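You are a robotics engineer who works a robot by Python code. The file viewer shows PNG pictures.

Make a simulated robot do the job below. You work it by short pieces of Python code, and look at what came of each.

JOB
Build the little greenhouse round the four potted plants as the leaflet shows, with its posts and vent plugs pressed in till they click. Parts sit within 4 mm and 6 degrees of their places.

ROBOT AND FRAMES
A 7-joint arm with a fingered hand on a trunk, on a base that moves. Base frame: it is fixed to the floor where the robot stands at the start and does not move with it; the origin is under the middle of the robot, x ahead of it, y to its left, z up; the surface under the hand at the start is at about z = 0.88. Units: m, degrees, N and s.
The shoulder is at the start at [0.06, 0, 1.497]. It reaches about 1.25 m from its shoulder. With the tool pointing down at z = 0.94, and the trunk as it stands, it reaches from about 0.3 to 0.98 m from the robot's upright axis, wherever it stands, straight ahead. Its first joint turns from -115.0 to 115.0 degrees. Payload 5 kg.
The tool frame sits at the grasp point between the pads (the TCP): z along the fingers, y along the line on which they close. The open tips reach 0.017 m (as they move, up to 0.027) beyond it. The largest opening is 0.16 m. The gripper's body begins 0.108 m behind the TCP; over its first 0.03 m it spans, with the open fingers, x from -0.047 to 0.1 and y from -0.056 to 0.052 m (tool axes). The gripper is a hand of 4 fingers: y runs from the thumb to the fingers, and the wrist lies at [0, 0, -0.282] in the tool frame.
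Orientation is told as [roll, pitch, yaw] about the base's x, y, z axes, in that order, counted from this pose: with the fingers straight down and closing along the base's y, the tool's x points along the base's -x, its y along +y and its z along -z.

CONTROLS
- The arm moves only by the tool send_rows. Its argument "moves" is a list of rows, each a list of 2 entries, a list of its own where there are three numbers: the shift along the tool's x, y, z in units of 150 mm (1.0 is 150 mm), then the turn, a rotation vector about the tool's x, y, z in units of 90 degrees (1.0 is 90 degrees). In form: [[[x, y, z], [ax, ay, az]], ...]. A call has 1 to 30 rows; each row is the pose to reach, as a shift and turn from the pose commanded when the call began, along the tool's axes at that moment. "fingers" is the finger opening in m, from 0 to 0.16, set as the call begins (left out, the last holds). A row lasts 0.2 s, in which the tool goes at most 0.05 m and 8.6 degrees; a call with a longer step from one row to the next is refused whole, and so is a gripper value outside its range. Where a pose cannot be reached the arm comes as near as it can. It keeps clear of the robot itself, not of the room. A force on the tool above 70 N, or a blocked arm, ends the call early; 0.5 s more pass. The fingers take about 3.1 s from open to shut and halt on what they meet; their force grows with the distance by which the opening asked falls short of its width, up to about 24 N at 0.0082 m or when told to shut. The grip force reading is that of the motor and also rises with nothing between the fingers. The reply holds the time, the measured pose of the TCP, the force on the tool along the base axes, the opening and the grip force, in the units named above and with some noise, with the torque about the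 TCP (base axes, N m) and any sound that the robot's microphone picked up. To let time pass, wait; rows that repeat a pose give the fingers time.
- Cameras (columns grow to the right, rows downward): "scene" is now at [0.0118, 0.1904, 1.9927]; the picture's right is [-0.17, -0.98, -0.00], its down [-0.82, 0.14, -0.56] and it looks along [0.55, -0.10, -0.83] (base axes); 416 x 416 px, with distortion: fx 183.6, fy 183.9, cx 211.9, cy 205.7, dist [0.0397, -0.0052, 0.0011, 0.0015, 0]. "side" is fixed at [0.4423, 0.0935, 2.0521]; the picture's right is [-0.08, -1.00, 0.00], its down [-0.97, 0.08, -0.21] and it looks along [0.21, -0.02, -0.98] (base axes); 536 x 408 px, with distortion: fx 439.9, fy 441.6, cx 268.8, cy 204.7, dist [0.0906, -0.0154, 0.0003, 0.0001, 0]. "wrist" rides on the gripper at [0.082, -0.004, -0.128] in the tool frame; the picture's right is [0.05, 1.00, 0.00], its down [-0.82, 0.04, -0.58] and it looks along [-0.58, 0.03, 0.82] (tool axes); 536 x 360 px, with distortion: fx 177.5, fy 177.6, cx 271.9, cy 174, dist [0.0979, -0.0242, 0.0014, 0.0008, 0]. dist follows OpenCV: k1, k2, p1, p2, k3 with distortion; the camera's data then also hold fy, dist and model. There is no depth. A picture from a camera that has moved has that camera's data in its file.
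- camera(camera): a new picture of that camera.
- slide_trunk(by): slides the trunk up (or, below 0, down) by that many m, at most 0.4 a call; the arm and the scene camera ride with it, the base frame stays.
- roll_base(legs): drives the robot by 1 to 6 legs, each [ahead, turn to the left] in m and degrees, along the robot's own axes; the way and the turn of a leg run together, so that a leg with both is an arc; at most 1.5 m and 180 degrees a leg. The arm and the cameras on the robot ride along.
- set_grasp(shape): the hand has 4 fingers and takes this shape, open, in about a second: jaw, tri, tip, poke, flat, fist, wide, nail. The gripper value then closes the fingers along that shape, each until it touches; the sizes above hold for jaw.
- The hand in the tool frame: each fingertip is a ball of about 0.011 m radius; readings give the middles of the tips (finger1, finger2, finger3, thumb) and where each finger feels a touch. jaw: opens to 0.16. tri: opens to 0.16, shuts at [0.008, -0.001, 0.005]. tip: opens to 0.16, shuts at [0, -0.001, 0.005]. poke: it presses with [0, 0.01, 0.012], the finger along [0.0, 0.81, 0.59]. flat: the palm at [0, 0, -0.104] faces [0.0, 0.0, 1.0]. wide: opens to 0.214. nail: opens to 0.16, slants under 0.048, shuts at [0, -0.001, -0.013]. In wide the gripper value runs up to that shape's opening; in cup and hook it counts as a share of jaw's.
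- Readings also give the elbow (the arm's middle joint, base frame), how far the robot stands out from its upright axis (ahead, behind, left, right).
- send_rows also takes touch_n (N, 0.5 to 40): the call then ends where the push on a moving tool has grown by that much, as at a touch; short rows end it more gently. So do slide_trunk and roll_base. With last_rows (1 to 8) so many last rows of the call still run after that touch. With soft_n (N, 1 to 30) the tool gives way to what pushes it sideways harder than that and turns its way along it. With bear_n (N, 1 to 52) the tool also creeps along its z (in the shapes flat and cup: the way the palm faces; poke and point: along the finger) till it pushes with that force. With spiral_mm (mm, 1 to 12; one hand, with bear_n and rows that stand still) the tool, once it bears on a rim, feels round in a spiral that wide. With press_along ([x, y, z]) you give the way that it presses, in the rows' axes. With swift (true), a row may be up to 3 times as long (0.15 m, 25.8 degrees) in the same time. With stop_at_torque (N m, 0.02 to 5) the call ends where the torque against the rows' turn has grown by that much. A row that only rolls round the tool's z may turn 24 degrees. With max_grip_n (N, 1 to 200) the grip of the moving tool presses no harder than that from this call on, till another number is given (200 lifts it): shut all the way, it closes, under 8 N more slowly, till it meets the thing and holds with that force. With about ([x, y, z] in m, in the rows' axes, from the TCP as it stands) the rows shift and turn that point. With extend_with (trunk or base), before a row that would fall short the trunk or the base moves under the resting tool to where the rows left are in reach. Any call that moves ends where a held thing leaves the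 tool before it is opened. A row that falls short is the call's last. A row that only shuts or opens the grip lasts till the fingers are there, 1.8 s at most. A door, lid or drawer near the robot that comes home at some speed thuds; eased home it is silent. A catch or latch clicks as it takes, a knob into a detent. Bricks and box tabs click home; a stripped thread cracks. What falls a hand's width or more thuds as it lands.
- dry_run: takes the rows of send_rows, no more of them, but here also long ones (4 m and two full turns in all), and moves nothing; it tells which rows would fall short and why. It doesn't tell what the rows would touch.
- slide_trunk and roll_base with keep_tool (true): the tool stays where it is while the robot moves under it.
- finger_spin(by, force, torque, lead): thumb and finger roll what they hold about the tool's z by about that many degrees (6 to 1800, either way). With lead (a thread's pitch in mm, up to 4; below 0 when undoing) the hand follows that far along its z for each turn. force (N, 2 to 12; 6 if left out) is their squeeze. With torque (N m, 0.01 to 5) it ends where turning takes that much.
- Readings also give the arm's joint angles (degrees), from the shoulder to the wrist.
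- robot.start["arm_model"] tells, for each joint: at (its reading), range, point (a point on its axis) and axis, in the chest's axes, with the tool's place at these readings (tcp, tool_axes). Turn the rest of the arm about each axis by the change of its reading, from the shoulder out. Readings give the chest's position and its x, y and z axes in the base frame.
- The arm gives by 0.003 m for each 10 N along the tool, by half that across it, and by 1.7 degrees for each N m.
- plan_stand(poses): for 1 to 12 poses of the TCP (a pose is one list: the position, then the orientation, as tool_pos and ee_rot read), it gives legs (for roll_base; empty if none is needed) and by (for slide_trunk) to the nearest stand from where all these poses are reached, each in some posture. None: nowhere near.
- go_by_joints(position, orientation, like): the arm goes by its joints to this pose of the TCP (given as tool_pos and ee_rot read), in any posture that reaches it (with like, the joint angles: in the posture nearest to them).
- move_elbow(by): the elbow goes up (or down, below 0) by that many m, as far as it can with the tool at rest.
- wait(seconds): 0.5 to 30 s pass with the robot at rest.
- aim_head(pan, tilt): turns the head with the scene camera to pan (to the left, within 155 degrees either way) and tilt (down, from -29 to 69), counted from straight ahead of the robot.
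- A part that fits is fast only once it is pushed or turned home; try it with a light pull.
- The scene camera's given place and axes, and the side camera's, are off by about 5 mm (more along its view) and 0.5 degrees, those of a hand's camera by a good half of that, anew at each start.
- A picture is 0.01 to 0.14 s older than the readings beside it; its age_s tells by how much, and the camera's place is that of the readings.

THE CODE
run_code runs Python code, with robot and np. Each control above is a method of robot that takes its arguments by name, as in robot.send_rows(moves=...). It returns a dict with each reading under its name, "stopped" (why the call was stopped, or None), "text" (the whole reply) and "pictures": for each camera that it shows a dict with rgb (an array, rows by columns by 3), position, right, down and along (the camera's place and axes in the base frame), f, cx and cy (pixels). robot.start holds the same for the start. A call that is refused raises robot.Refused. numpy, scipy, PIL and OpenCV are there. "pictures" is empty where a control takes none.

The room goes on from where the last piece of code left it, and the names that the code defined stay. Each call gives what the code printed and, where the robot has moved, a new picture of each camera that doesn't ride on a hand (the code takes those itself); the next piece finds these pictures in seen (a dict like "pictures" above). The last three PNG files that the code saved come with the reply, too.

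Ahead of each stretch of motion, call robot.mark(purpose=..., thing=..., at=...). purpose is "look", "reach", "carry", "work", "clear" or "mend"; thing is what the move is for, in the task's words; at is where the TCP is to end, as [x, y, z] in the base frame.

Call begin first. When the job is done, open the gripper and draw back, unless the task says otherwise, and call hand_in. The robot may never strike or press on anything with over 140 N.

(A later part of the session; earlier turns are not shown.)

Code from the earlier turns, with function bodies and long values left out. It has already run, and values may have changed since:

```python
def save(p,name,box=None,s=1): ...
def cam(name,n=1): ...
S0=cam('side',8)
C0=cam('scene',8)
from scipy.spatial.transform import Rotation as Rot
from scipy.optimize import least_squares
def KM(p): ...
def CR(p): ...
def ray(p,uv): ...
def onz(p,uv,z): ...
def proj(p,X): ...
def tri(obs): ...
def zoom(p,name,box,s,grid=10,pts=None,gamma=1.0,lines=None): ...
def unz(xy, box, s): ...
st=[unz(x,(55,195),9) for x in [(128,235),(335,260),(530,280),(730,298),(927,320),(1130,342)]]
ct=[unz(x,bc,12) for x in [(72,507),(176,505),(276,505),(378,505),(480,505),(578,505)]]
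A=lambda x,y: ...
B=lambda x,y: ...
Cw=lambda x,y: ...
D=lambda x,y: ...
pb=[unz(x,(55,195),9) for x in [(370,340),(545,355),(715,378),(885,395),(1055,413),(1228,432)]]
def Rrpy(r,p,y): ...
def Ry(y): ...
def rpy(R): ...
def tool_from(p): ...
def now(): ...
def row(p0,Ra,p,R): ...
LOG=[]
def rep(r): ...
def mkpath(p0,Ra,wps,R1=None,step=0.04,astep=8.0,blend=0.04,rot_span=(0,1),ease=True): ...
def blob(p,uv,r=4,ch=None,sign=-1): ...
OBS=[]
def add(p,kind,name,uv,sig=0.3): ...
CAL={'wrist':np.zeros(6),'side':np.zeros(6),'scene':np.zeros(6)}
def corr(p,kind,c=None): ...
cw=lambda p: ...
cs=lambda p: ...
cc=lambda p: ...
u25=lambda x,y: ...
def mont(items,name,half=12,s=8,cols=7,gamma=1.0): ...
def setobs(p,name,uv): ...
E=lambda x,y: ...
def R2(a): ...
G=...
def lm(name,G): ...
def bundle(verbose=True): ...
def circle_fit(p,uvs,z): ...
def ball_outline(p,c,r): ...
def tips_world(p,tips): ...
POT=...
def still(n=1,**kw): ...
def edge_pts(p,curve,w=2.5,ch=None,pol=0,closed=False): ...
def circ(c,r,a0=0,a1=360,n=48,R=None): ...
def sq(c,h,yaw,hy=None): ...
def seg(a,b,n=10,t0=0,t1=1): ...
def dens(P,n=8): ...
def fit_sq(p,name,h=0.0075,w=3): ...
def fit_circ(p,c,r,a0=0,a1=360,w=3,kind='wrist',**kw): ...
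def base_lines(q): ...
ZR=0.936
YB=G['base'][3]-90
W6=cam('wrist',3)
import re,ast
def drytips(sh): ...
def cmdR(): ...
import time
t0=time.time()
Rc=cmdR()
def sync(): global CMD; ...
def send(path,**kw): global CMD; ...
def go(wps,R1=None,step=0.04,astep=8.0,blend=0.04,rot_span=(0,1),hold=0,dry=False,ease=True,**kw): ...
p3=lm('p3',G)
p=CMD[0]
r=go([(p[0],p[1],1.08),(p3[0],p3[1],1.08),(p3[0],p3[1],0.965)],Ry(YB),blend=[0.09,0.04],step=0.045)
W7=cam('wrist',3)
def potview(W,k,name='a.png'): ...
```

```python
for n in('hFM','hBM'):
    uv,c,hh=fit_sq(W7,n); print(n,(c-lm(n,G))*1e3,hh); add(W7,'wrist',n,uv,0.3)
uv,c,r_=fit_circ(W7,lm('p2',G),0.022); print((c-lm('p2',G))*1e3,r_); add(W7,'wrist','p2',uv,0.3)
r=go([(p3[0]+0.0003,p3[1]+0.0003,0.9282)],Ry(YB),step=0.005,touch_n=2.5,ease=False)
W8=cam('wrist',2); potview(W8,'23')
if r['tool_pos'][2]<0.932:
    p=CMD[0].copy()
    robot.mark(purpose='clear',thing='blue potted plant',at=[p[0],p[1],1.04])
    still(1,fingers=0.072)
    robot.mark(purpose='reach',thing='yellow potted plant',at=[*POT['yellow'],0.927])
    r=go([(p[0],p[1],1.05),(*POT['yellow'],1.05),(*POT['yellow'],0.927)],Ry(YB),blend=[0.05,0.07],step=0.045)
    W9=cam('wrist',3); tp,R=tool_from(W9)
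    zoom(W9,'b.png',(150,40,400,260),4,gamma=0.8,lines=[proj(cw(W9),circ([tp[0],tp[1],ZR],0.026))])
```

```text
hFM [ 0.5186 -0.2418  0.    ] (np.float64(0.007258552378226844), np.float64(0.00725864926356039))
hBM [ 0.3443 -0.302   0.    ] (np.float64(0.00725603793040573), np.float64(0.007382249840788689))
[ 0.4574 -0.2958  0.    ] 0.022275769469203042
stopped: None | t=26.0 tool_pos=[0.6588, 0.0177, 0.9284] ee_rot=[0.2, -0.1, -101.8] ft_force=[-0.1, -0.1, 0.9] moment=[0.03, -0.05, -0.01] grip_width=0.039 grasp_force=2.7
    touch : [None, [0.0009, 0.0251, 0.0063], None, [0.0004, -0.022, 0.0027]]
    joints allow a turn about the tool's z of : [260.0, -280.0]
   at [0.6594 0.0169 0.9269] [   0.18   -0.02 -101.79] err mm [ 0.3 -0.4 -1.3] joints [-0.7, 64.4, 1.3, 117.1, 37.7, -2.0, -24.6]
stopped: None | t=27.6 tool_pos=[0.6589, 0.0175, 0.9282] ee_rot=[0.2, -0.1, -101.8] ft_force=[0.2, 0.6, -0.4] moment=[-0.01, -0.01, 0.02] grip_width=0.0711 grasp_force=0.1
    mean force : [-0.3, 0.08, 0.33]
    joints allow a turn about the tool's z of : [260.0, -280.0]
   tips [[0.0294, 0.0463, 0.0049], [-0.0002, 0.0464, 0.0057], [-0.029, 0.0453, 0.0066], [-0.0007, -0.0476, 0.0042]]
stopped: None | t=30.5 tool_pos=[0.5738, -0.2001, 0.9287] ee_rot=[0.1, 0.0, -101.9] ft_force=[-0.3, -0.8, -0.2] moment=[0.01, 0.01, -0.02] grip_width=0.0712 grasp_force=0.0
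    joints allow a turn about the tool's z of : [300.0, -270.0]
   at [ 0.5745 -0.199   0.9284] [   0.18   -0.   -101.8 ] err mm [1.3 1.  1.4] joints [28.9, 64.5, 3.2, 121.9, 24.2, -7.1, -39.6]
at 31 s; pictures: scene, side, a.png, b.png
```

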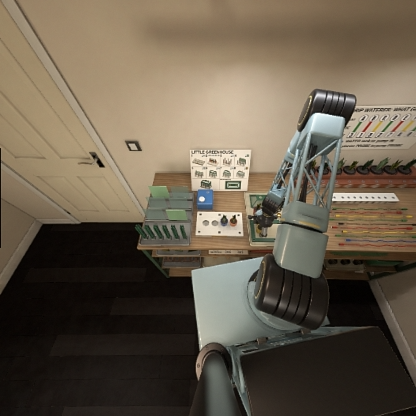

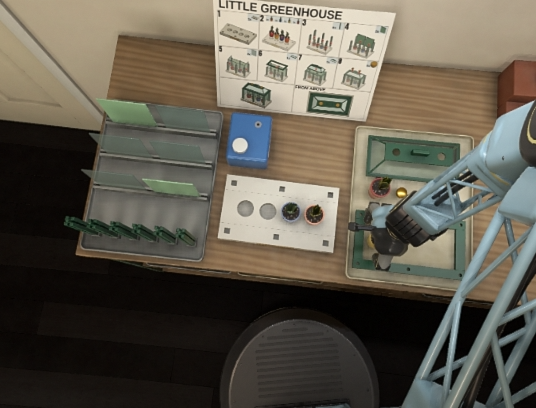

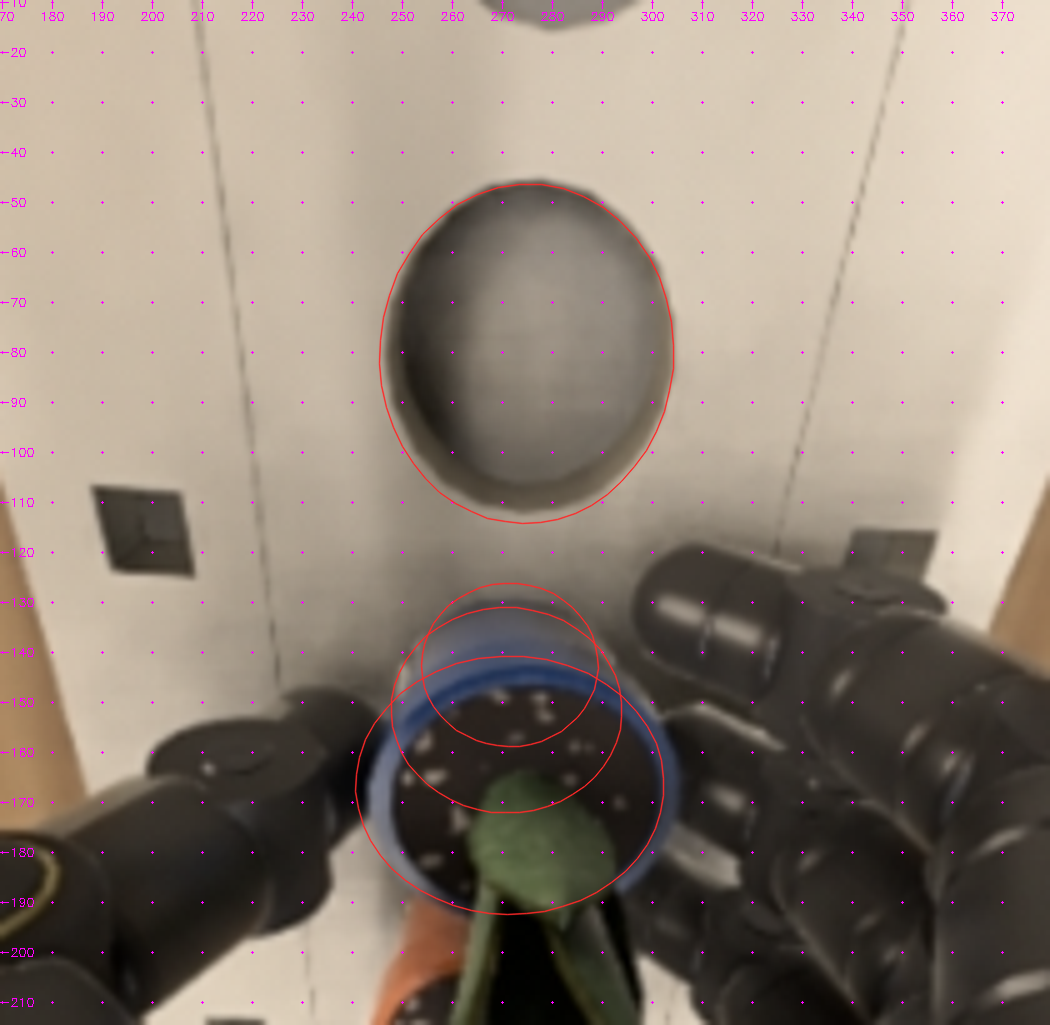

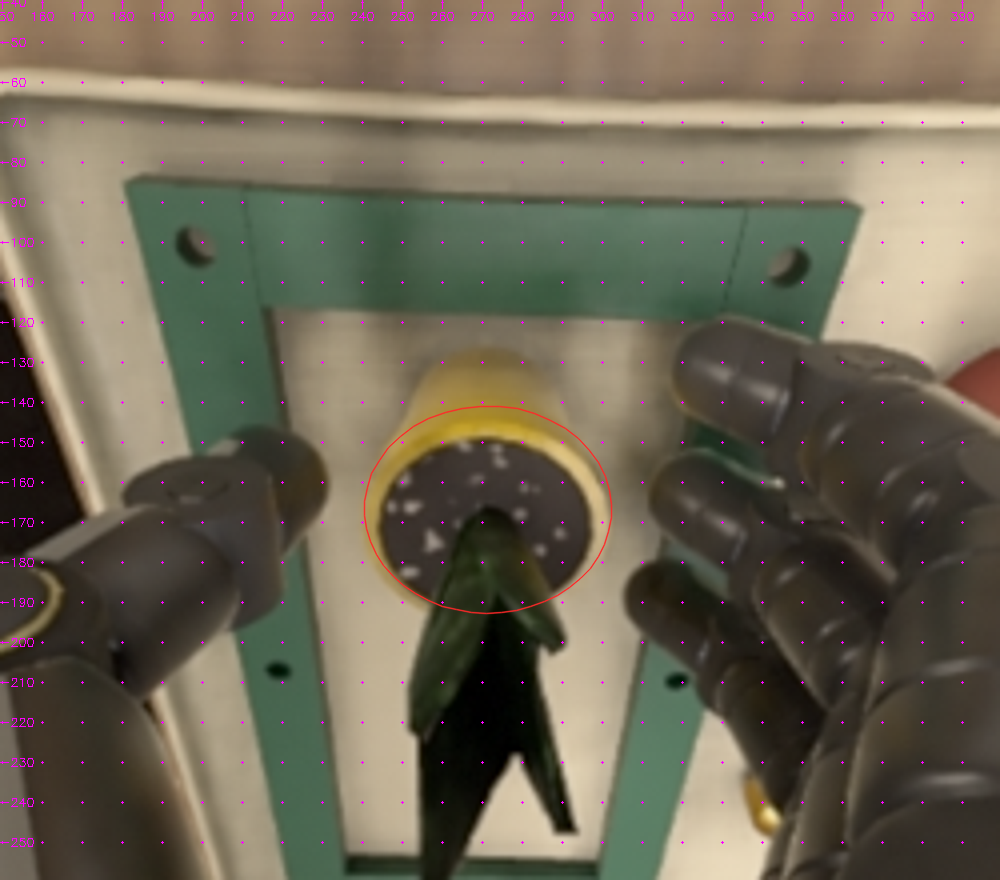

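```python
def setgrip(w,n=4,d=(0,0,0),**kw):
    p,R=CMD
    path=[(p+np.array(d)*(i+1)/n,R) for i in range(n)]
    r=send(path,fingers=w,**kw); print('   tips',r['fingertips']); return r
r=setgrip(0.038,4,(0,-0.001,0))
p2=lm('p2',G)
assert r.get('touch') and r['touch'][1] and r['touch'][3]
robot.mark(purpose='carry',thing='yellow potted plant',at=[p2[0],p2[1],0.928])
p=CMD[0]
r=go([(p[0],p[1],1.08),(p2[0],p2[1],1.08),(p2[0],p2[1],0.965)],Ry(YB),blend=[0.09,0.04],step=0.045)
print(r['fingertips'])
W10=cam('wrist',3); potview(W10,'12')
```

```text
stopped: None | t=32.5 tool_pos=[0.5737, -0.2018, 0.9274] ee_rot=[0.1, 0.0, -101.9] ft_force=[1.0, 0.2, 0.3] moment=[-0.01, -0.06, 0.01] grip_width=0.0391 grasp_force=3.3
    touch : [None, [0.0017, 0.0262, 0.0062], None, [0.0003, -0.0209, 0.0005]]
    joints allow a turn about the tool's z of : [300.0, -270.0]
   at [ 0.5734 -0.2024  0.9272] [   0.3     0.13 -101.78] err mm [ 0.2 -1.4  0.2] joints [29.4, 64.6, 3.3, 121.9, 23.8, -7.2, -39.7]
   tips [[0.0298, 0.0272, 0.0058], [0.0002, 0.0345, 0.0056], [-0.0303, 0.0267, 0.0064], [-0.0006, -0.0319, 0.0037]]
stopped: None | t=35.6 tool_pos=[0.6749, 0.0765, 0.9634] ee_rot=[0.1, 0.0, -101.9] ft_force=[0.4, 0.4, -1.0] moment=[-0.01, 0.0, 0.04] grip_width=0.0392 grasp_force=4.5
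    touch : [None, [0.0008, 0.025, 0.0065], None, [-0.0004, -0.0226, 0.0011]]
    joints allow a turn about the tool's z of : [230.0, -270.0]
   at [0.6736 0.0751 0.9632] [   0.1    -0.07 -101.86] err mm [ 2.6 -0.4 -1.8] joints [-10.6, 60.6, -2.6, 116.7, 39.0, 3.4, -17.6]
[[0.0298, 0.0276, 0.0057], [-0.0001, 0.0334, 0.0071], [-0.0295, 0.0284, 0.006], [-0.0001, -0.0331, 0.0037]]
at 36 s; pictures: scene, side, a.png
```

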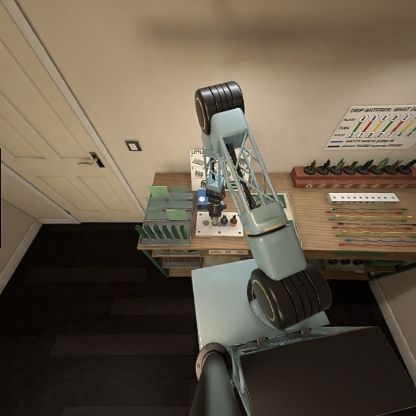

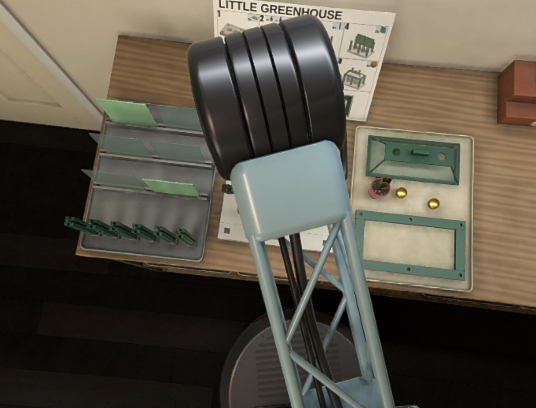

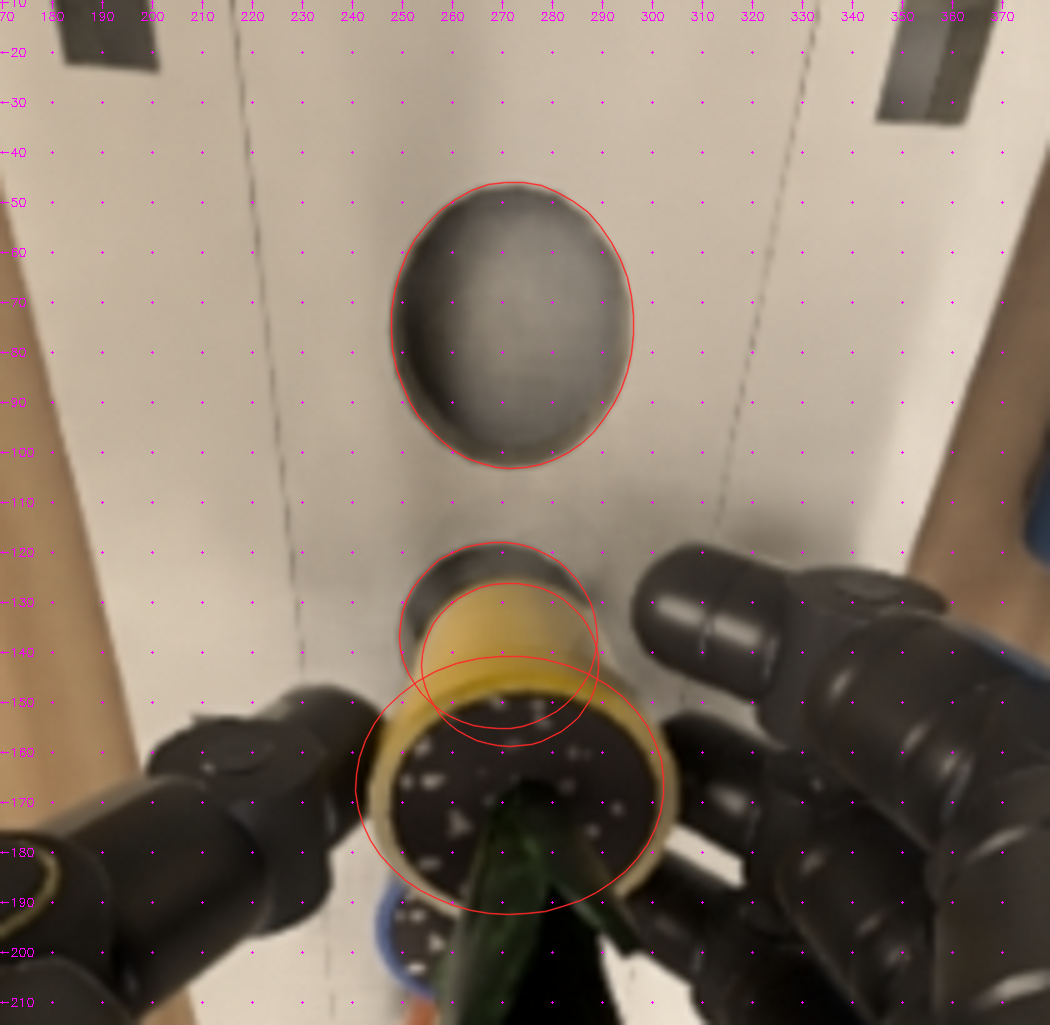

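```python
uv,c,r_=fit_circ(W10,lm('p1',G),0.022); print((c-lm('p1',G))*1e3,r_); add(W10,'wrist','p1',uv,0.3)
r=go([(p2[0]-0.001,p2[1],0.957),(p2[0]-0.001,p2[1],0.9282)],Ry(YB),step=0.005,blend=0.004,touch_n=2.5,ease=False)
W11=cam('wrist',2); potview(W11,'12')
if r['tool_pos'][2]<0.932:
    p=CMD[0].copy()
    robot.mark(purpose='clear',thing='yellow potted plant',at=[p[0],p[1],1.04])
    still(1,fingers=0.072)
    robot.mark(purpose='reach',thing='red potted plant',at=[*POT['red'],0.927])
    r=go([(p[0],p[1],1.05),(*POT['red'],1.05),(*POT['red'],0.975)],Ry(YB),blend=[0.04,0.05],step=0.045,fingers=0.068)
    W12=cam('wrist',3); tp,R=tool_from(W12)
    zoom(W12,'b.png',(150,20,420,260),4,gamma=0.8,lines=[proj(cw(W12),circ([*POT['red'],ZR],0.026))])
```

```text
[-0.3149 -0.1774  0.    ] 0.022236496729542903
stopped: None | t=37.8 tool_pos=[0.6687, 0.0757, 0.9281] ee_rot=[0.1, 0.0, -101.9] ft_force=[1.6, -0.1, 0.1] moment=[0.0, 0.02, 0.04] grip_width=0.0392 grasp_force=4.2
    touch : [None, [0.0018, 0.0253, 0.0057], None, [0.0002, -0.0221, 0.0017]]
    joints allow a turn about the tool's z of : [230.0, -350.0]
   at [0.6693 0.076  0.9272] [   0.15    0.08 -101.88] err mm [-0.7  0.5 -1. ] joints [-8.6, 64.7, -0.3, 114.9, 38.3, 0.4, -17.9]
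stopped: None | t=39.3 tool_pos=[0.6688, 0.0756, 0.9283] ee_rot=[0.1, 0.0, -101.9] ft_force=[0.4, 0.1, -0.3] moment=[0.01, -0.01, 0.06] grip_width=0.0707 grasp_force=0.0
    mean force : [0.14, 0.1, -0.08]
    joints allow a turn about the tool's z of : [230.0, -350.0]
   tips [[0.0307, 0.0456, 0.0057], [0.001, 0.0468, 0.0057], [-0.0304, 0.0465, 0.0055], [-0.0002, -0.0469, 0.0046]]
stopped: None | t=42.4 tool_pos=[0.7062, -0.2172, 0.9755] ee_rot=[0.1, 0.0, -101.9] ft_force=[0.6, -0.1, 0.1] moment=[-0.01, -0.02, 0.0] grip_width=0.0689 grasp_force=0.1
    joints allow a turn about the tool's z of : [240.0, -220.0]
   at [ 0.7064 -0.2187  0.9738] [   0.13   -0.02 -101.83] err mm [ 0.4  0.7 -1.2] joints [15.8, 61.3, -7.1, 107.8, 29.7, 12.6, -36.4]
at 42 s; pictures: scene, side, a.png, b.png
```

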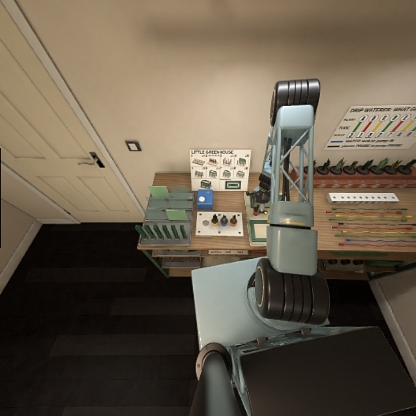

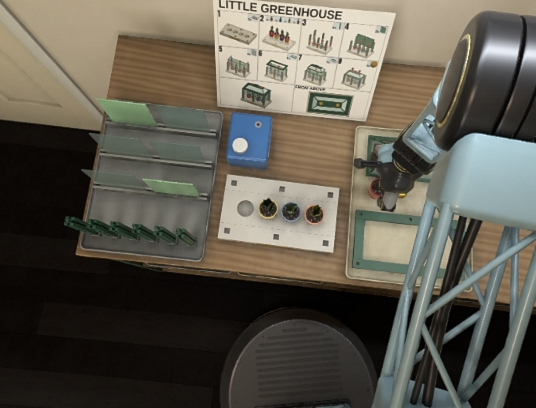

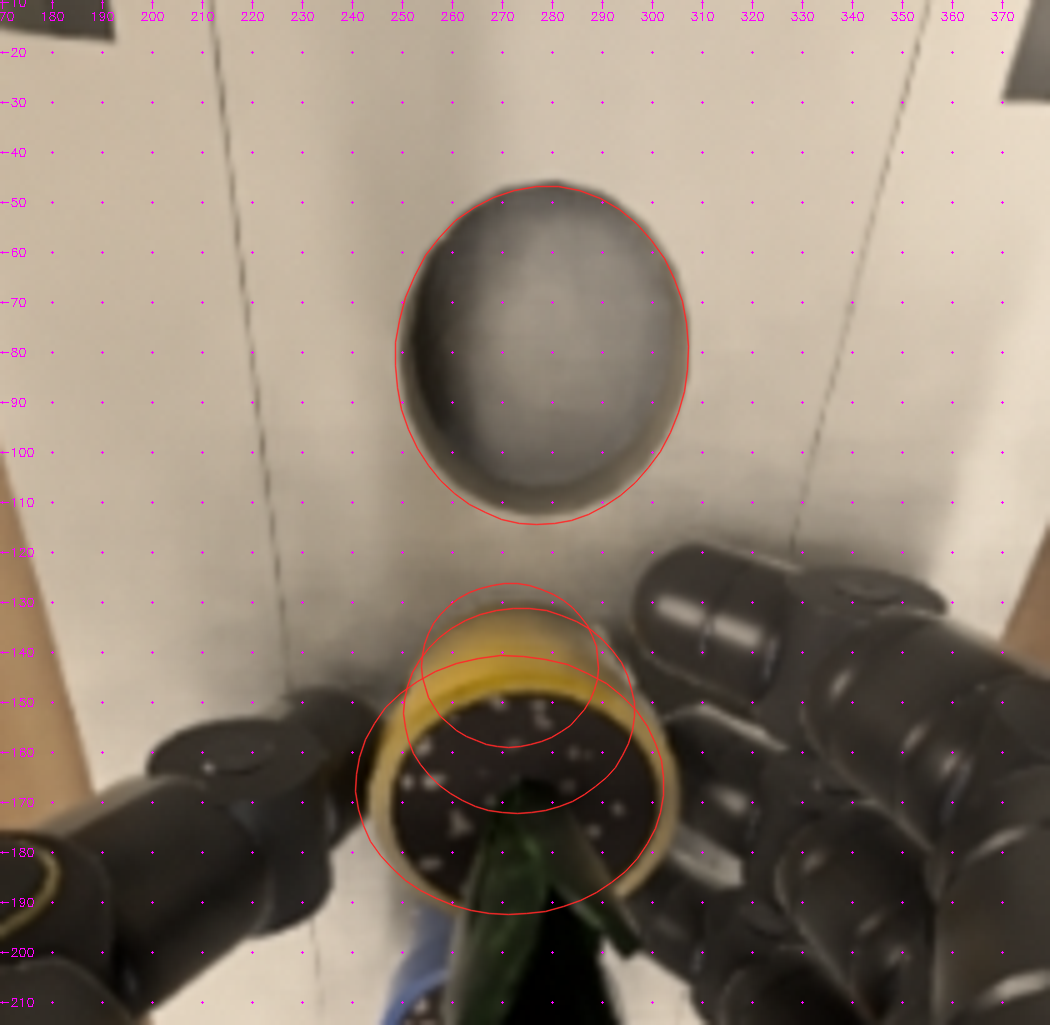

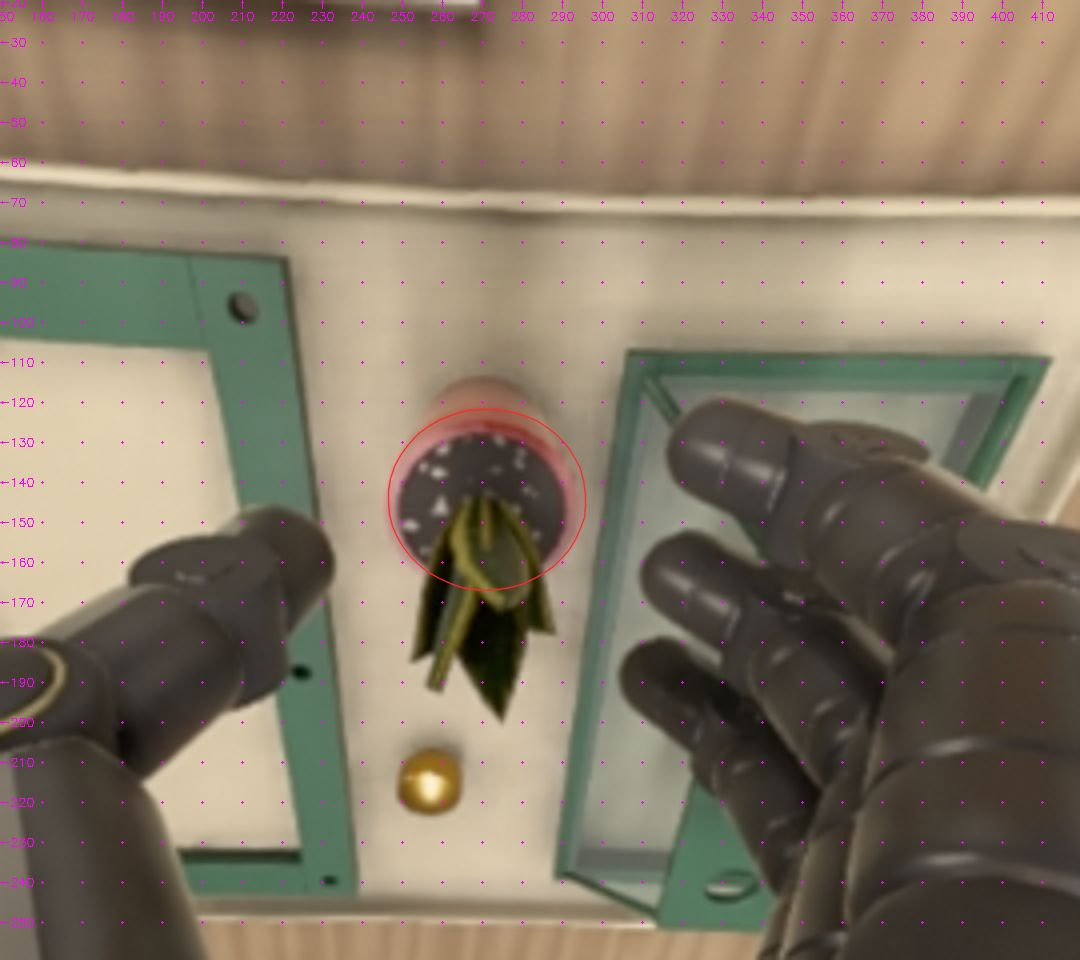

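```python
def intool(W):
    q=dict(cw(W)); tp,R=tool_from(W)
    q['position']=R.T@(q['position']-tp)
    for k in('right','down','along'): q[k]=R.T@q[k]
    return q
def onplane(q,uv,n,d):
    r=ray(q,uv); o=np.array(q['position']); n=np.array(n,float)
    return np.squeeze(o+r*((d-o@n)/(r@n))[:,None])
QT=intool(W12)
zoom(W12,'a.png',(100,100,500,320),3.5,gamma=0.6,grid=20)
print(onplane(QT,[(365,131),(412,160)],(1,0,0),0.042))
print(onplane(QT,[(198,162),(140,191)],(1,0,0),0.014))
print(onz(cw(W12),[(306,107),(288,239),(413,109)],0.893))
```

```text
[[ 0.042   0.0575 -0.0217]
 [ 0.042   0.0638 -0.0575]]
[[ 0.014  -0.0528 -0.0235]
 [ 0.014  -0.0721 -0.0558]]
[[ 0.7497 -0.1977  0.893 ]
 [ 0.7043 -0.4415  0.893 ]
 [ 0.8664 -0.2206  0.893 ]]
at 42 s; pictures: a.png
```

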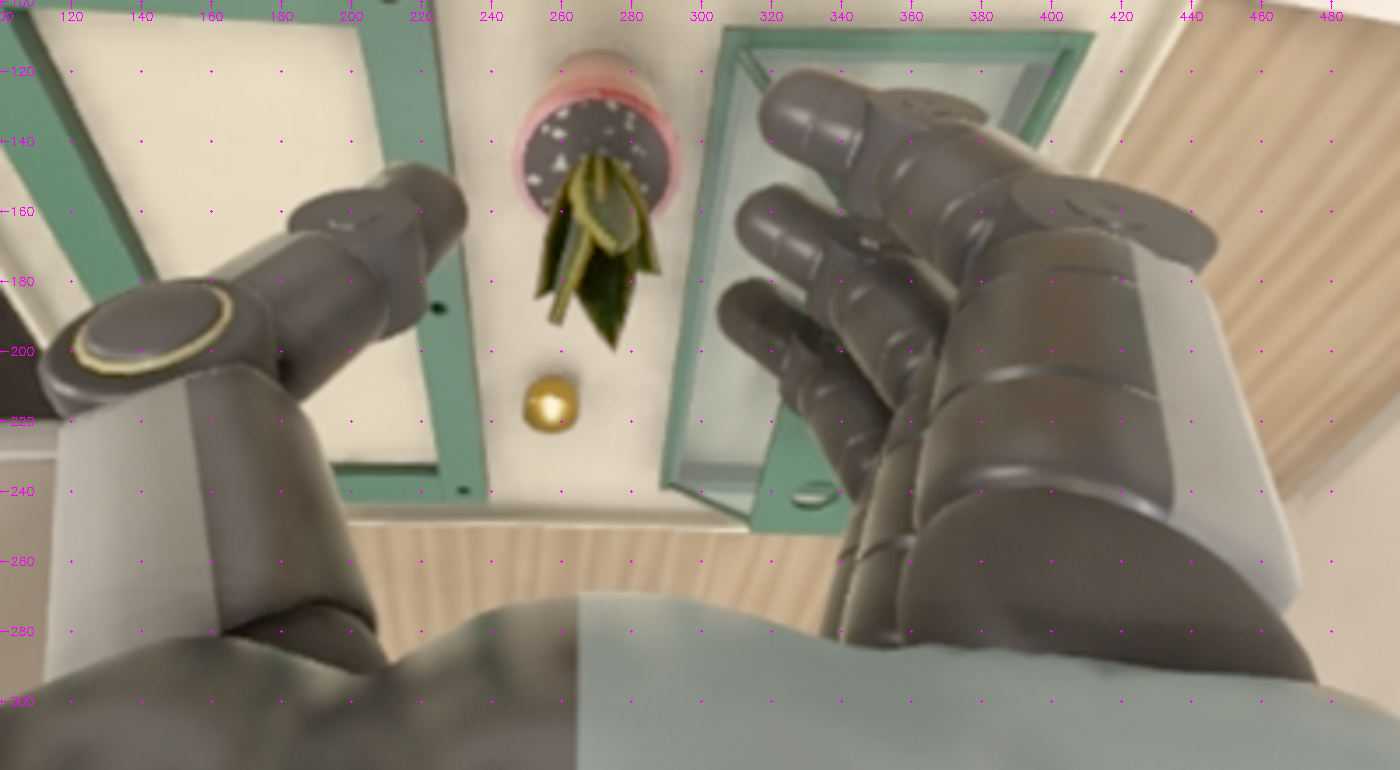

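```python
r=go([(POT['red'][0]-0.0005,POT['red'][1]-0.001,0.9275)],Ry(YB),step=0.015,fingers=0.064)
assert r['stopped'] is None
r=setgrip(0.038,4,(0,-0.0003,0))
assert r.get('touch') and r['touch'][1] and r['touch'][3]
p1=lm('p1',G)
robot.mark(purpose='carry',thing='red potted plant',at=[p1[0],p1[1],0.928])
p=CMD[0]
r=go([(p[0],p[1],1.08),(p1[0],p1[1],1.08),(p1[0],p1[1],0.965)],Ry(YB),blend=[0.07,0.04],step=0.045)
print(r['fingertips'])
W13=cam('wrist',3); potview(W13,'1')
save(W13,'b.png',None,2.5)
```

```text
stopped: None | t=43.7 tool_pos=[0.7068, -0.22, 0.9278] ee_rot=[0.1, 0.0, -101.9] ft_force=[-0.3, 0.4, 0.4] moment=[-0.02, 0.0, -0.04] grip_width=0.0637 grasp_force=0.1
    touch : [None, [0.0, 0.0684, -0.0071], None, None]
    joints allow a turn about the tool's z of : [240.0, -220.0]
   at [ 0.7074 -0.2213  0.9286] [   0.09    0.02 -101.85] err mm [ 1.9 -0.9  1.1] joints [17.3, 66.4, -5.6, 104.5, 29.5, 10.4, -36.7]
stopped: None | t=45.9 tool_pos=[0.7079, -0.2199, 0.9285] ee_rot=[0.2, 0.0, -101.9] ft_force=[1.2, -0.5, 0.2] moment=[-0.03, -0.06, 0.03] grip_width=0.0402 grasp_force=7.7
    touch : [None, [0.0015, 0.0246, 0.0048], None, [0.0011, -0.0215, 0.0023]]
    joints allow a turn about the tool's z of : [240.0, -220.0]
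   at [ 0.7084 -0.2213  0.9272] [   0.32    0.02 -101.83] err mm [ 2.9 -0.6 -0.3] joints [17.5, 66.4, -5.4, 104.7, 29.4, 10.1, -36.8]
   tips [[0.0302, 0.0285, 0.0056], [-0.0002, 0.033, 0.0064], [-0.0303, 0.029, 0.0057], [0.0001, -0.0317, 0.0045]]
stopped: None | t=49.4 tool_pos=[0.6786, 0.1327, 0.9637] ee_rot=[0.0, -0.1, -101.9] ft_force=[-0.1, 0.5, -0.8] moment=[-0.04, -0.01, 0.03] grip_width=0.0399 grasp_force=4.6
    touch : [None, [0.0015, 0.025, 0.0045], None, [0.0009, -0.0218, 0.0031]]
    joints allow a turn about the tool's z of : [220.0, -270.0]
   at [0.6805 0.1327 0.9628] [   0.04   -0.11 -101.85] err mm [-2.7 -1.4 -2.2] joints [-18.1, 61.0, -4.4, 114.5, 39.6, 5.9, -11.6]
[[0.0303, 0.0277, 0.0061], [-0.0002, 0.033, 0.0064], [-0.0298, 0.0276, 0.0059], [0.0, -0.0336, 0.0042]]
at 49 s; pictures: scene, side, a.png, b.png
```

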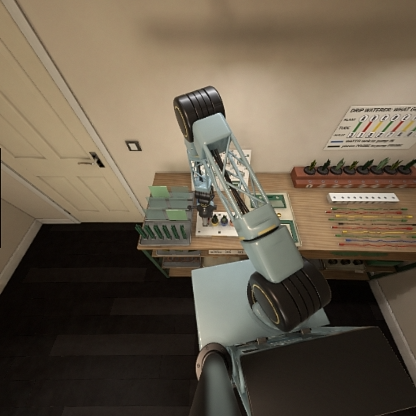

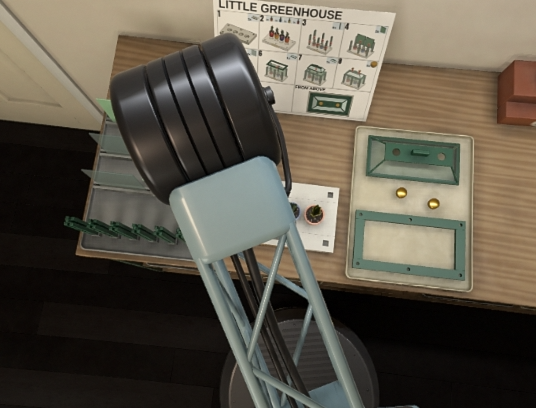

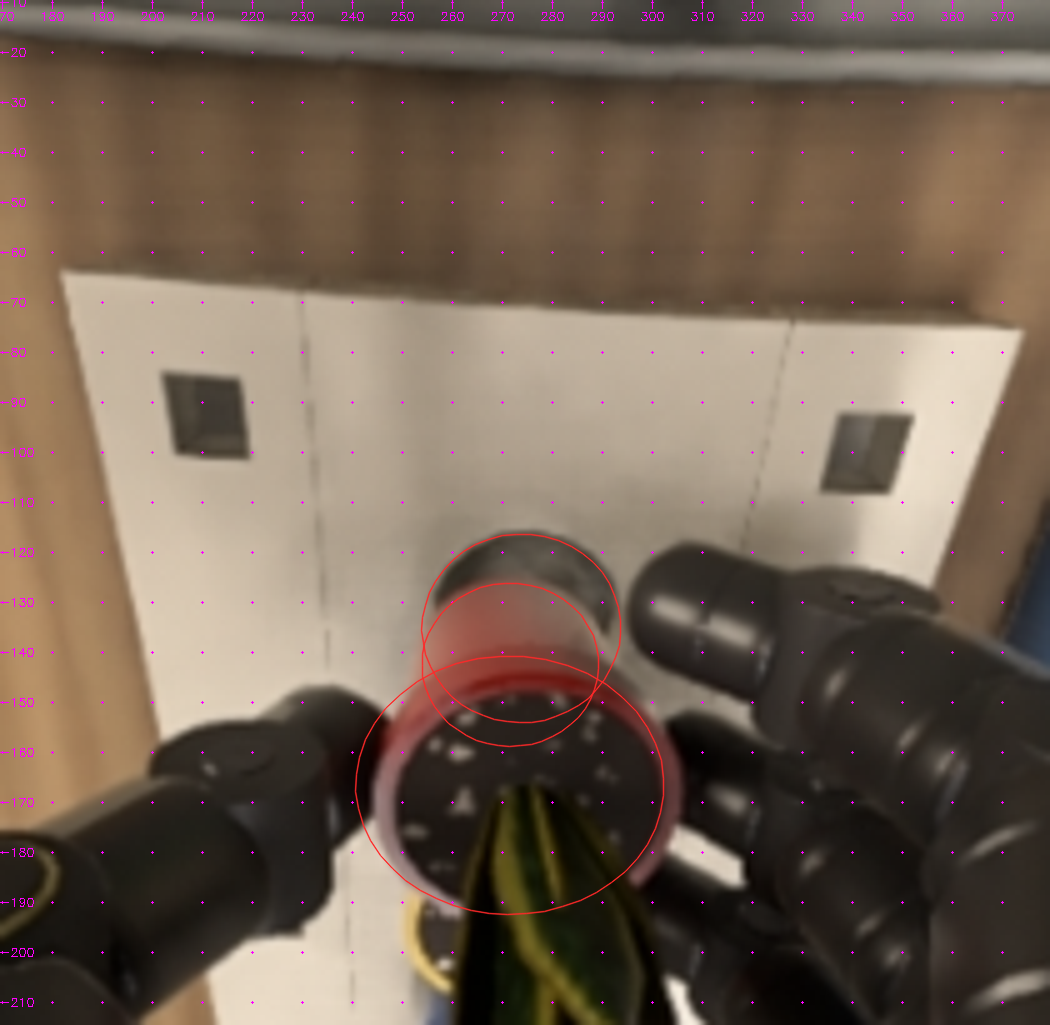

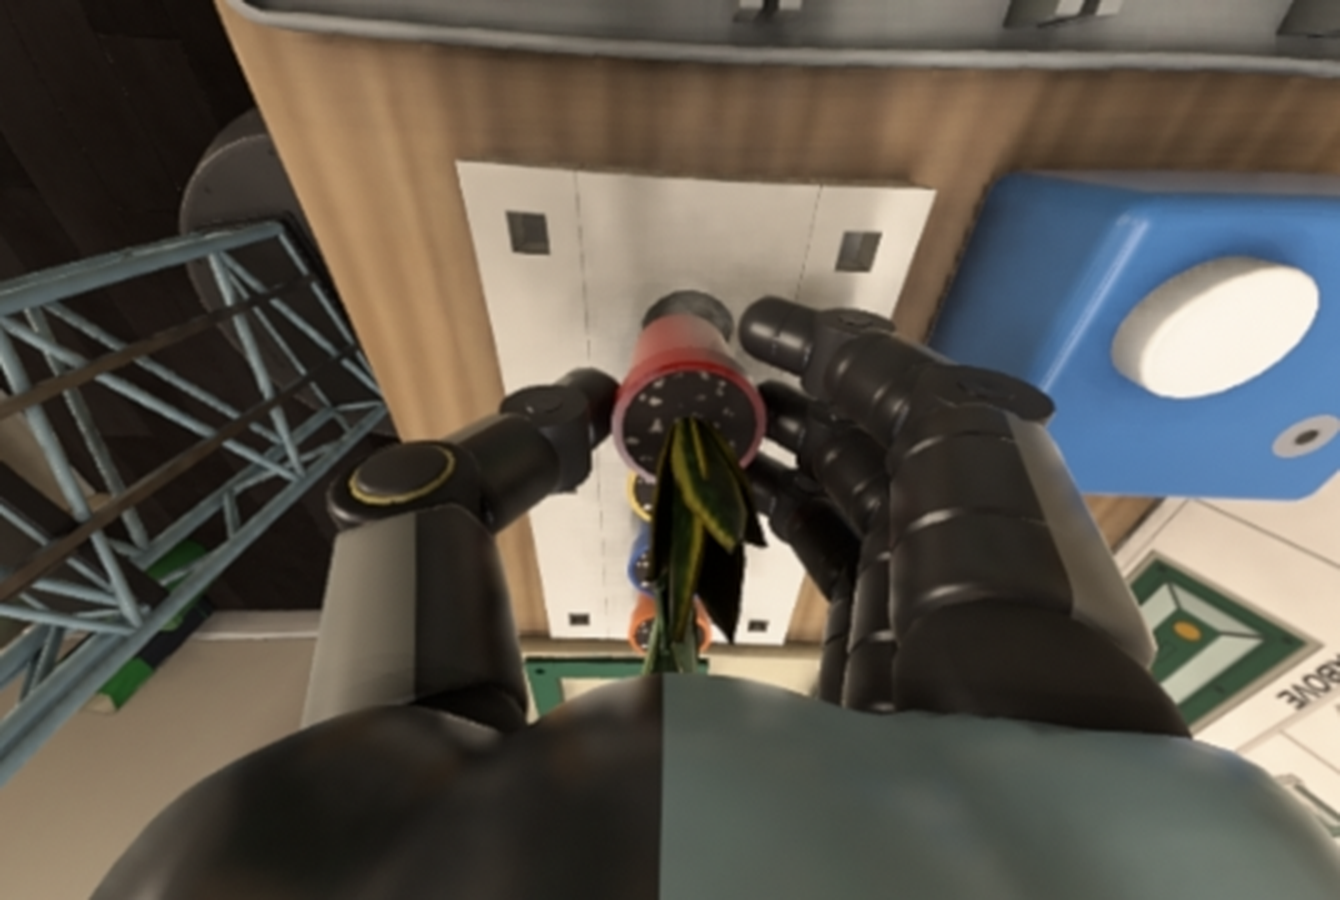

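```python
for n in('hFL','hBL'):
    uv,c,hh=fit_sq(W13,n); print(n,(c-lm(n,G))*1e3,hh); add(W13,'wrist',n,uv,0.3)
for n in('hFR','hBR'):
    uv=blob(W13,proj(cw(W13),lm(n,G)),6); print(uv-proj(cw(W13),lm(n,G))); add(W13,'wrist',n,uv,0.4)
r=go([(p1[0]-0.0005,p1[1],0.957),(p1[0]-0.0005,p1[1],0.9285)],Ry(YB),step=0.005,blend=0.004,touch_n=2.5,ease=False)
W14=cam('wrist',3); potview(W14,'1')
if r['tool_pos'][2]<0.932:
    p=CMD[0].copy()
    robot.mark(purpose='clear',thing='red potted plant',at=[p[0],p[1],1.04])
    still(1,fingers=0.068)
for n in('hFL','hBL'):
    uv,c,hh=fit_sq(W14,n); print(n,(c-lm(n,G))*1e3,hh); add(W14,'wrist',n,uv,0.3)
```

```text
hFL [1.4518 0.4571 0.    ] (np.float64(0.007338935164471575), np.float64(0.007338935164461293))
hBL [1.1303 0.461  0.    ] (np.float64(0.00719511254814734), np.float64(0.007362811963101654))
[ 0.5869 -1.174 ]
[ 0.32  -0.732]
stopped: None | t=51.6 tool_pos=[0.6816, 0.1329, 0.9288] ee_rot=[0.2, 0.0, -101.9] ft_force=[2.0, -0.8, 0.2] moment=[0.03, -0.05, 0.02] grip_width=0.0391 grasp_force=5.1
    touch : [None, [0.0018, 0.0254, 0.0064], None, [0.0012, -0.022, 0.0031]]
    joints allow a turn about the tool's z of : [220.0, -270.0]
   at [0.6821 0.1333 0.9273] [   0.14    0.03 -101.92] err mm [-0.6 -0.8 -1.2] joints [-16.8, 65.0, -2.8, 111.9, 39.4, 3.9, -11.8]
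stopped: None | t=53.1 tool_pos=[0.6827, 0.133, 0.929] ee_rot=[0.1, 0.0, -101.9] ft_force=[0.0, 0.9, -0.2] moment=[-0.01, 0.03, -0.02] grip_width=0.0677 grasp_force=0.1
    mean force : [0.29, 0.17, 0.2]
    joints allow a turn about the tool's z of : [220.0, -270.0]
   tips [[0.0304, 0.0441, 0.0062], [0.0001, 0.0449, 0.0055], [-0.0303, 0.0433, 0.0058], [0.0001, -0.0472, 0.0037]]
hFL [1.9173 0.4915 0.    ] (np.float64(0.0072406606833109715), np.float64(0.007240660683307244))
hBL [0.3376 0.5674 0.    ] (np.float64(0.007258045242832515), np.float64(0.00729779297002516))
at 53 s; pictures: scene, side, a.png
```

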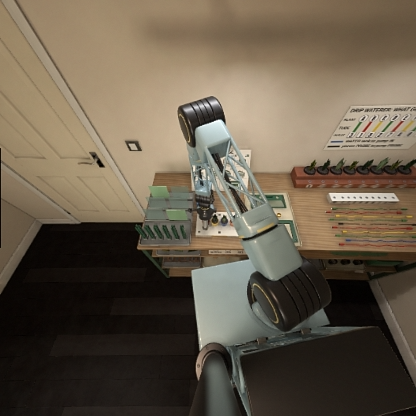

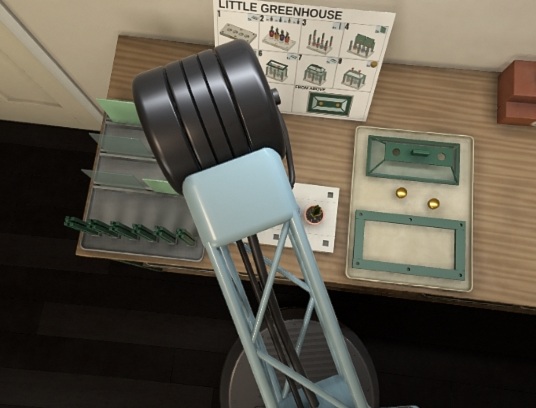

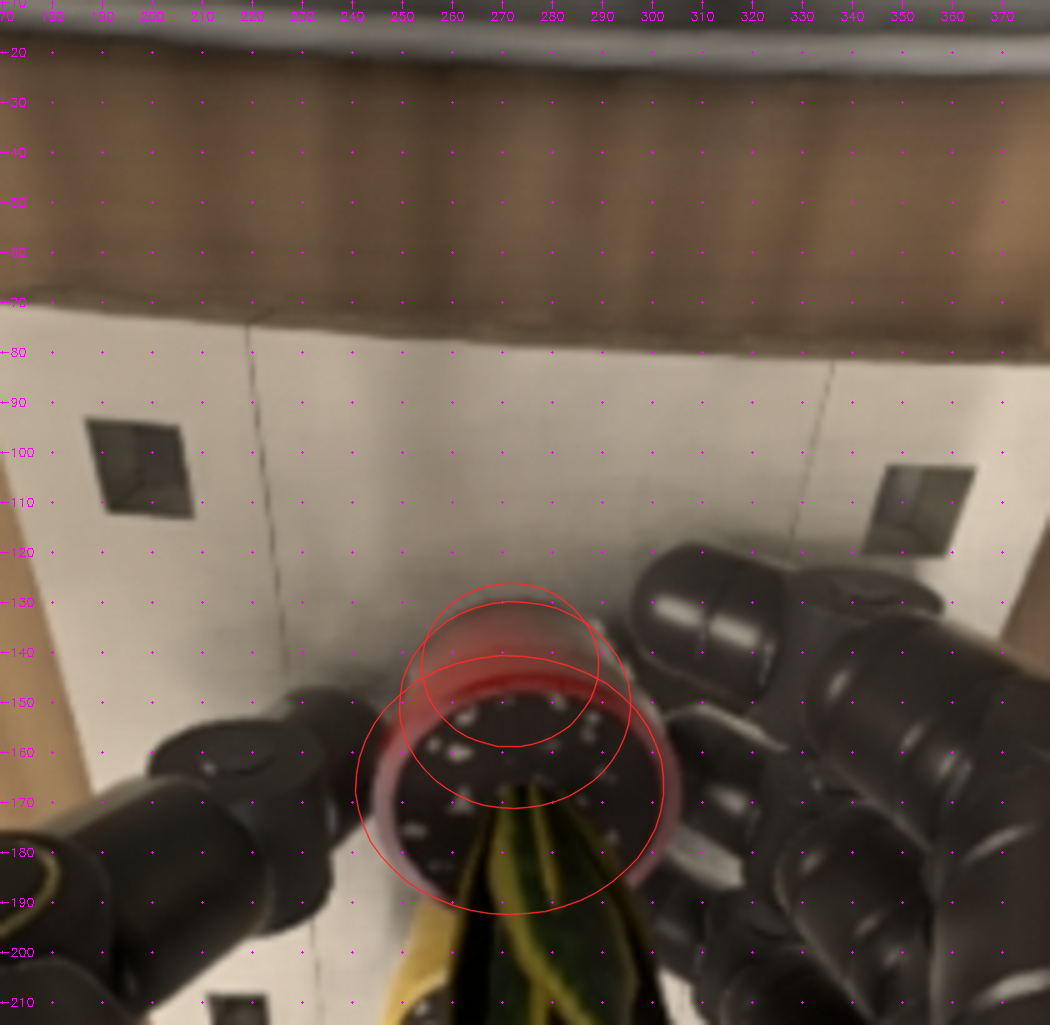

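```python
DP={}
def corr(p,kind,c=None,d=None):
    c=CAL[kind] if c is None else c
    if d is None: d=DP.get(id(p))
    R=CR(p); q=dict(p)
    if d is not None: c=c+d
    R2_=Rot.from_rotvec(c[:3]).as_matrix().T@R
    q['right'],q['down'],q['along']=R2_; q['position']=np.array(p['position'])+R.T@c[3:]
    return q
from scipy.sparse import lil_matrix
def bundle(verbose=True):
    keys=list(G); pics={}
    for o in OBS: pics.setdefault(id(o[0]),[]).append(o)
    wid=[k for k,v in pics.items() if v[0][1]=='wrist']
    def unpack(x):
        c={k:x[6*i:6*i+6] for i,k in enumerate(CAL)}; g={}; i=18
        for k in keys: n=len(G[k]); g[k]=x[i:i+n]; i+=n
        d={k:x[i+6*j:i+6*j+6] for j,k in enumerate(wid)}
        return c,g,d
    order=[o for v in pics.values() for o in v]
    def res(x):
        c,g,d=unpack(x); out=[]
        for k,v in pics.items():
            q=corr(v[0][0],v[0][1],c[v[0][1]],d.get(k))
            out.append(((proj(q,[lm(o[2],g) for o in v]).reshape(-1,2)-np.array([o[3] for o in v]))/np.array([[o[4]] for o in v])).ravel())
        for k in c:
            s=0.6 if k=='wrist' else 1
            out+=[c[k][:3]/np.radians(0.4*s),c[k][3:]/(np.array([.004,.004,.007])*s)]
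        for k in wid: out+=[d[k][:3]/np.radians(0.08),d[k][3:]/0.0007]
        out.append((g['dim'][:2]-[0.065,0.06])/0.0002)
        for f in EXTRA: out.append(f(c,g,d))
        return np.concatenate(out)
    x0=np.concatenate([CAL[k] for k in CAL]+[G[k] for k in keys]+[DP.get(k,np.zeros(6)) for k in wid])
    sol=least_squares(res,x0,x_scale='jac',loss='soft_l1',f_scale=2,max_nfev=15)
    c,g,d=unpack(sol.x); CAL.update(c); G.update(g); DP.update(d)
    sd=np.sqrt(np.diag(np.linalg.pinv(sol.jac.T@sol.jac))); cs_,gs,_=unpack(sd)
    for k in CAL: print(k,'rot deg',np.degrees(CAL[k][:3]).round(2),'mm',(CAL[k][3:]*1e3).round(1),'sd',np.degrees(cs_[k][:3]).round(2),(cs_[k][3:]*1e3).round(1))
    for k in G: print(k,G[k],'sd',gs[k])
    r=res(sol.x)[:2*len(OBS)].reshape(-1,2); print('rms',np.sqrt((r**2).mean()),'dp mm rms',np.sqrt(np.mean([v[3:]**2 for v in d.values()]))*1e3)
    if verbose:
        for o,e in zip(order,r):
            if np.abs(e).max()>2.5: print('  out',o[1],o[2],o[3].round(1),(e*o[4]).round(2))
EXTRA=[]
F=lambda x,y:unz((x,y),(150,40),4)
add(W9,'wrist','fFL',F(197,246),0.4); add(W9,'wrist','fBL',F(788,265),0.4)
add(W9,'wrist','fFM',blob(W9,F(278,670),4,1),0.4); add(W9,'wrist','fBM',blob(W9,F(677,680),4,1),0.4)
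bundle()
print(onz(cs(S0),st,1.04)); print(onz(cs(S0),pb,0.895))
for a,b in zip(st,ct): print(tri([(cs(S0),a),(cc(C0),b)]))
```

```text
wrist rot deg [ 0.15 -0.05 -0.17] mm [-0.1  0.7 -4.6] sd [0.11 0.1  0.11] [0.9 1.9 2.6]
side rot deg [-0.03  0.1   0.06] mm [0.9 0.7 4.5] sd [0.17 0.15 0.11] [3.1 3.5 3.5]
scene rot deg [-0.59  0.06  0.4 ] mm [0.1 2.1 4.4] sd [0.2  0.17 0.32] [3.6 4.  6. ]
base [  0.6655   0.0465   0.9038 -11.8198] sd [0.0008 0.0007 0.0032 0.1123]
frame [  0.5575  -0.2851   0.8939 -10.6899] sd [0.0006 0.0006 0.0032 0.1329]
dim [0.065  0.06   0.0117] sd [0.0001 0.0001 0.0002]
rms 0.35009640701683786 dp mm rms 0.4018492675701094
[[0.6581 0.5319 1.04  ]
 [0.6475 0.481  1.04  ]
 [0.6383 0.4327 1.04  ]
 [0.6295 0.3828 1.04  ]
 [0.6197 0.3334 1.04  ]
 [0.6098 0.2824 1.04  ]]
[[0.6527 0.5269 0.895 ]
 [0.6441 0.4774 0.895 ]
 [0.6333 0.4292 0.895 ]
 [0.6242 0.3807 0.895 ]
 [0.6149 0.332  0.895 ]
 [0.6052 0.2824 0.895 ]]
(array([0.6572, 0.5296, 1.0439]), [array([0.3, 0. ]), array([-0.1, -0. ])])
(array([0.6456, 0.4772, 1.0488]), [array([0.2, 0. ]), array([-0.1, -0. ])])
(array([0.6363, 0.4288, 1.0494]), [array([0.3, 0. ]), array([-0.1, -0. ])])
(array([0.6277, 0.3794, 1.0486]), [array([0.4, 0.1]), array([-0.2, -0. ])])
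(array([0.6176, 0.3297, 1.0501]), [array([0.6, 0.1]), array([-0.2, -0. ])])
(array([0.608 , 0.2804, 1.0505]), [array([-0., -0.]), array([0., 0.])])
at 53 s; pictures: none, as the robot has not moved
```

```python
p=CMD[0].copy()
YT=-100.9
robot.mark(purpose='reach',thing='post',at=[0.607,0.2815,1.03])
r=go([(p[0],p[1],1.09),(0.607,0.2815,1.09)],Ry(YT),blend=0.06,step=0.04,hold=1)
print(r['fingertips'])
W15=cam('wrist',5)
save(W15,'a.png',None,2.5)
zoom(W15,'b.png',(225,20,325,170),9,gamma=0.7)
```

```text
stopped: None | t=55.7 tool_pos=[0.6083, 0.2824, 1.0903] ee_rot=[0.1, -0.2, -101.1] ft_force=[0.1, -0.4, -0.2] moment=[0.05, 0.0, 0.01] grip_width=0.068 grasp_force=0.1
    joints allow a turn about the tool's z of : [190.0, -280.0]
   at [0.6079 0.2837 1.0883] [   0.15   -0.07 -101.09] err mm [ 0.9  2.2 -1.7] joints [-45.0, 47.2, -14.9, 121.6, 41.7, 16.3, 5.3]
[[0.0304, 0.0441, 0.0062], [0.0001, 0.0449, 0.0055], [-0.0303, 0.0433, 0.0058], [0.0001, -0.0472, 0.0037]]
at 56 s; pictures: scene, side, a.png, b.png
```

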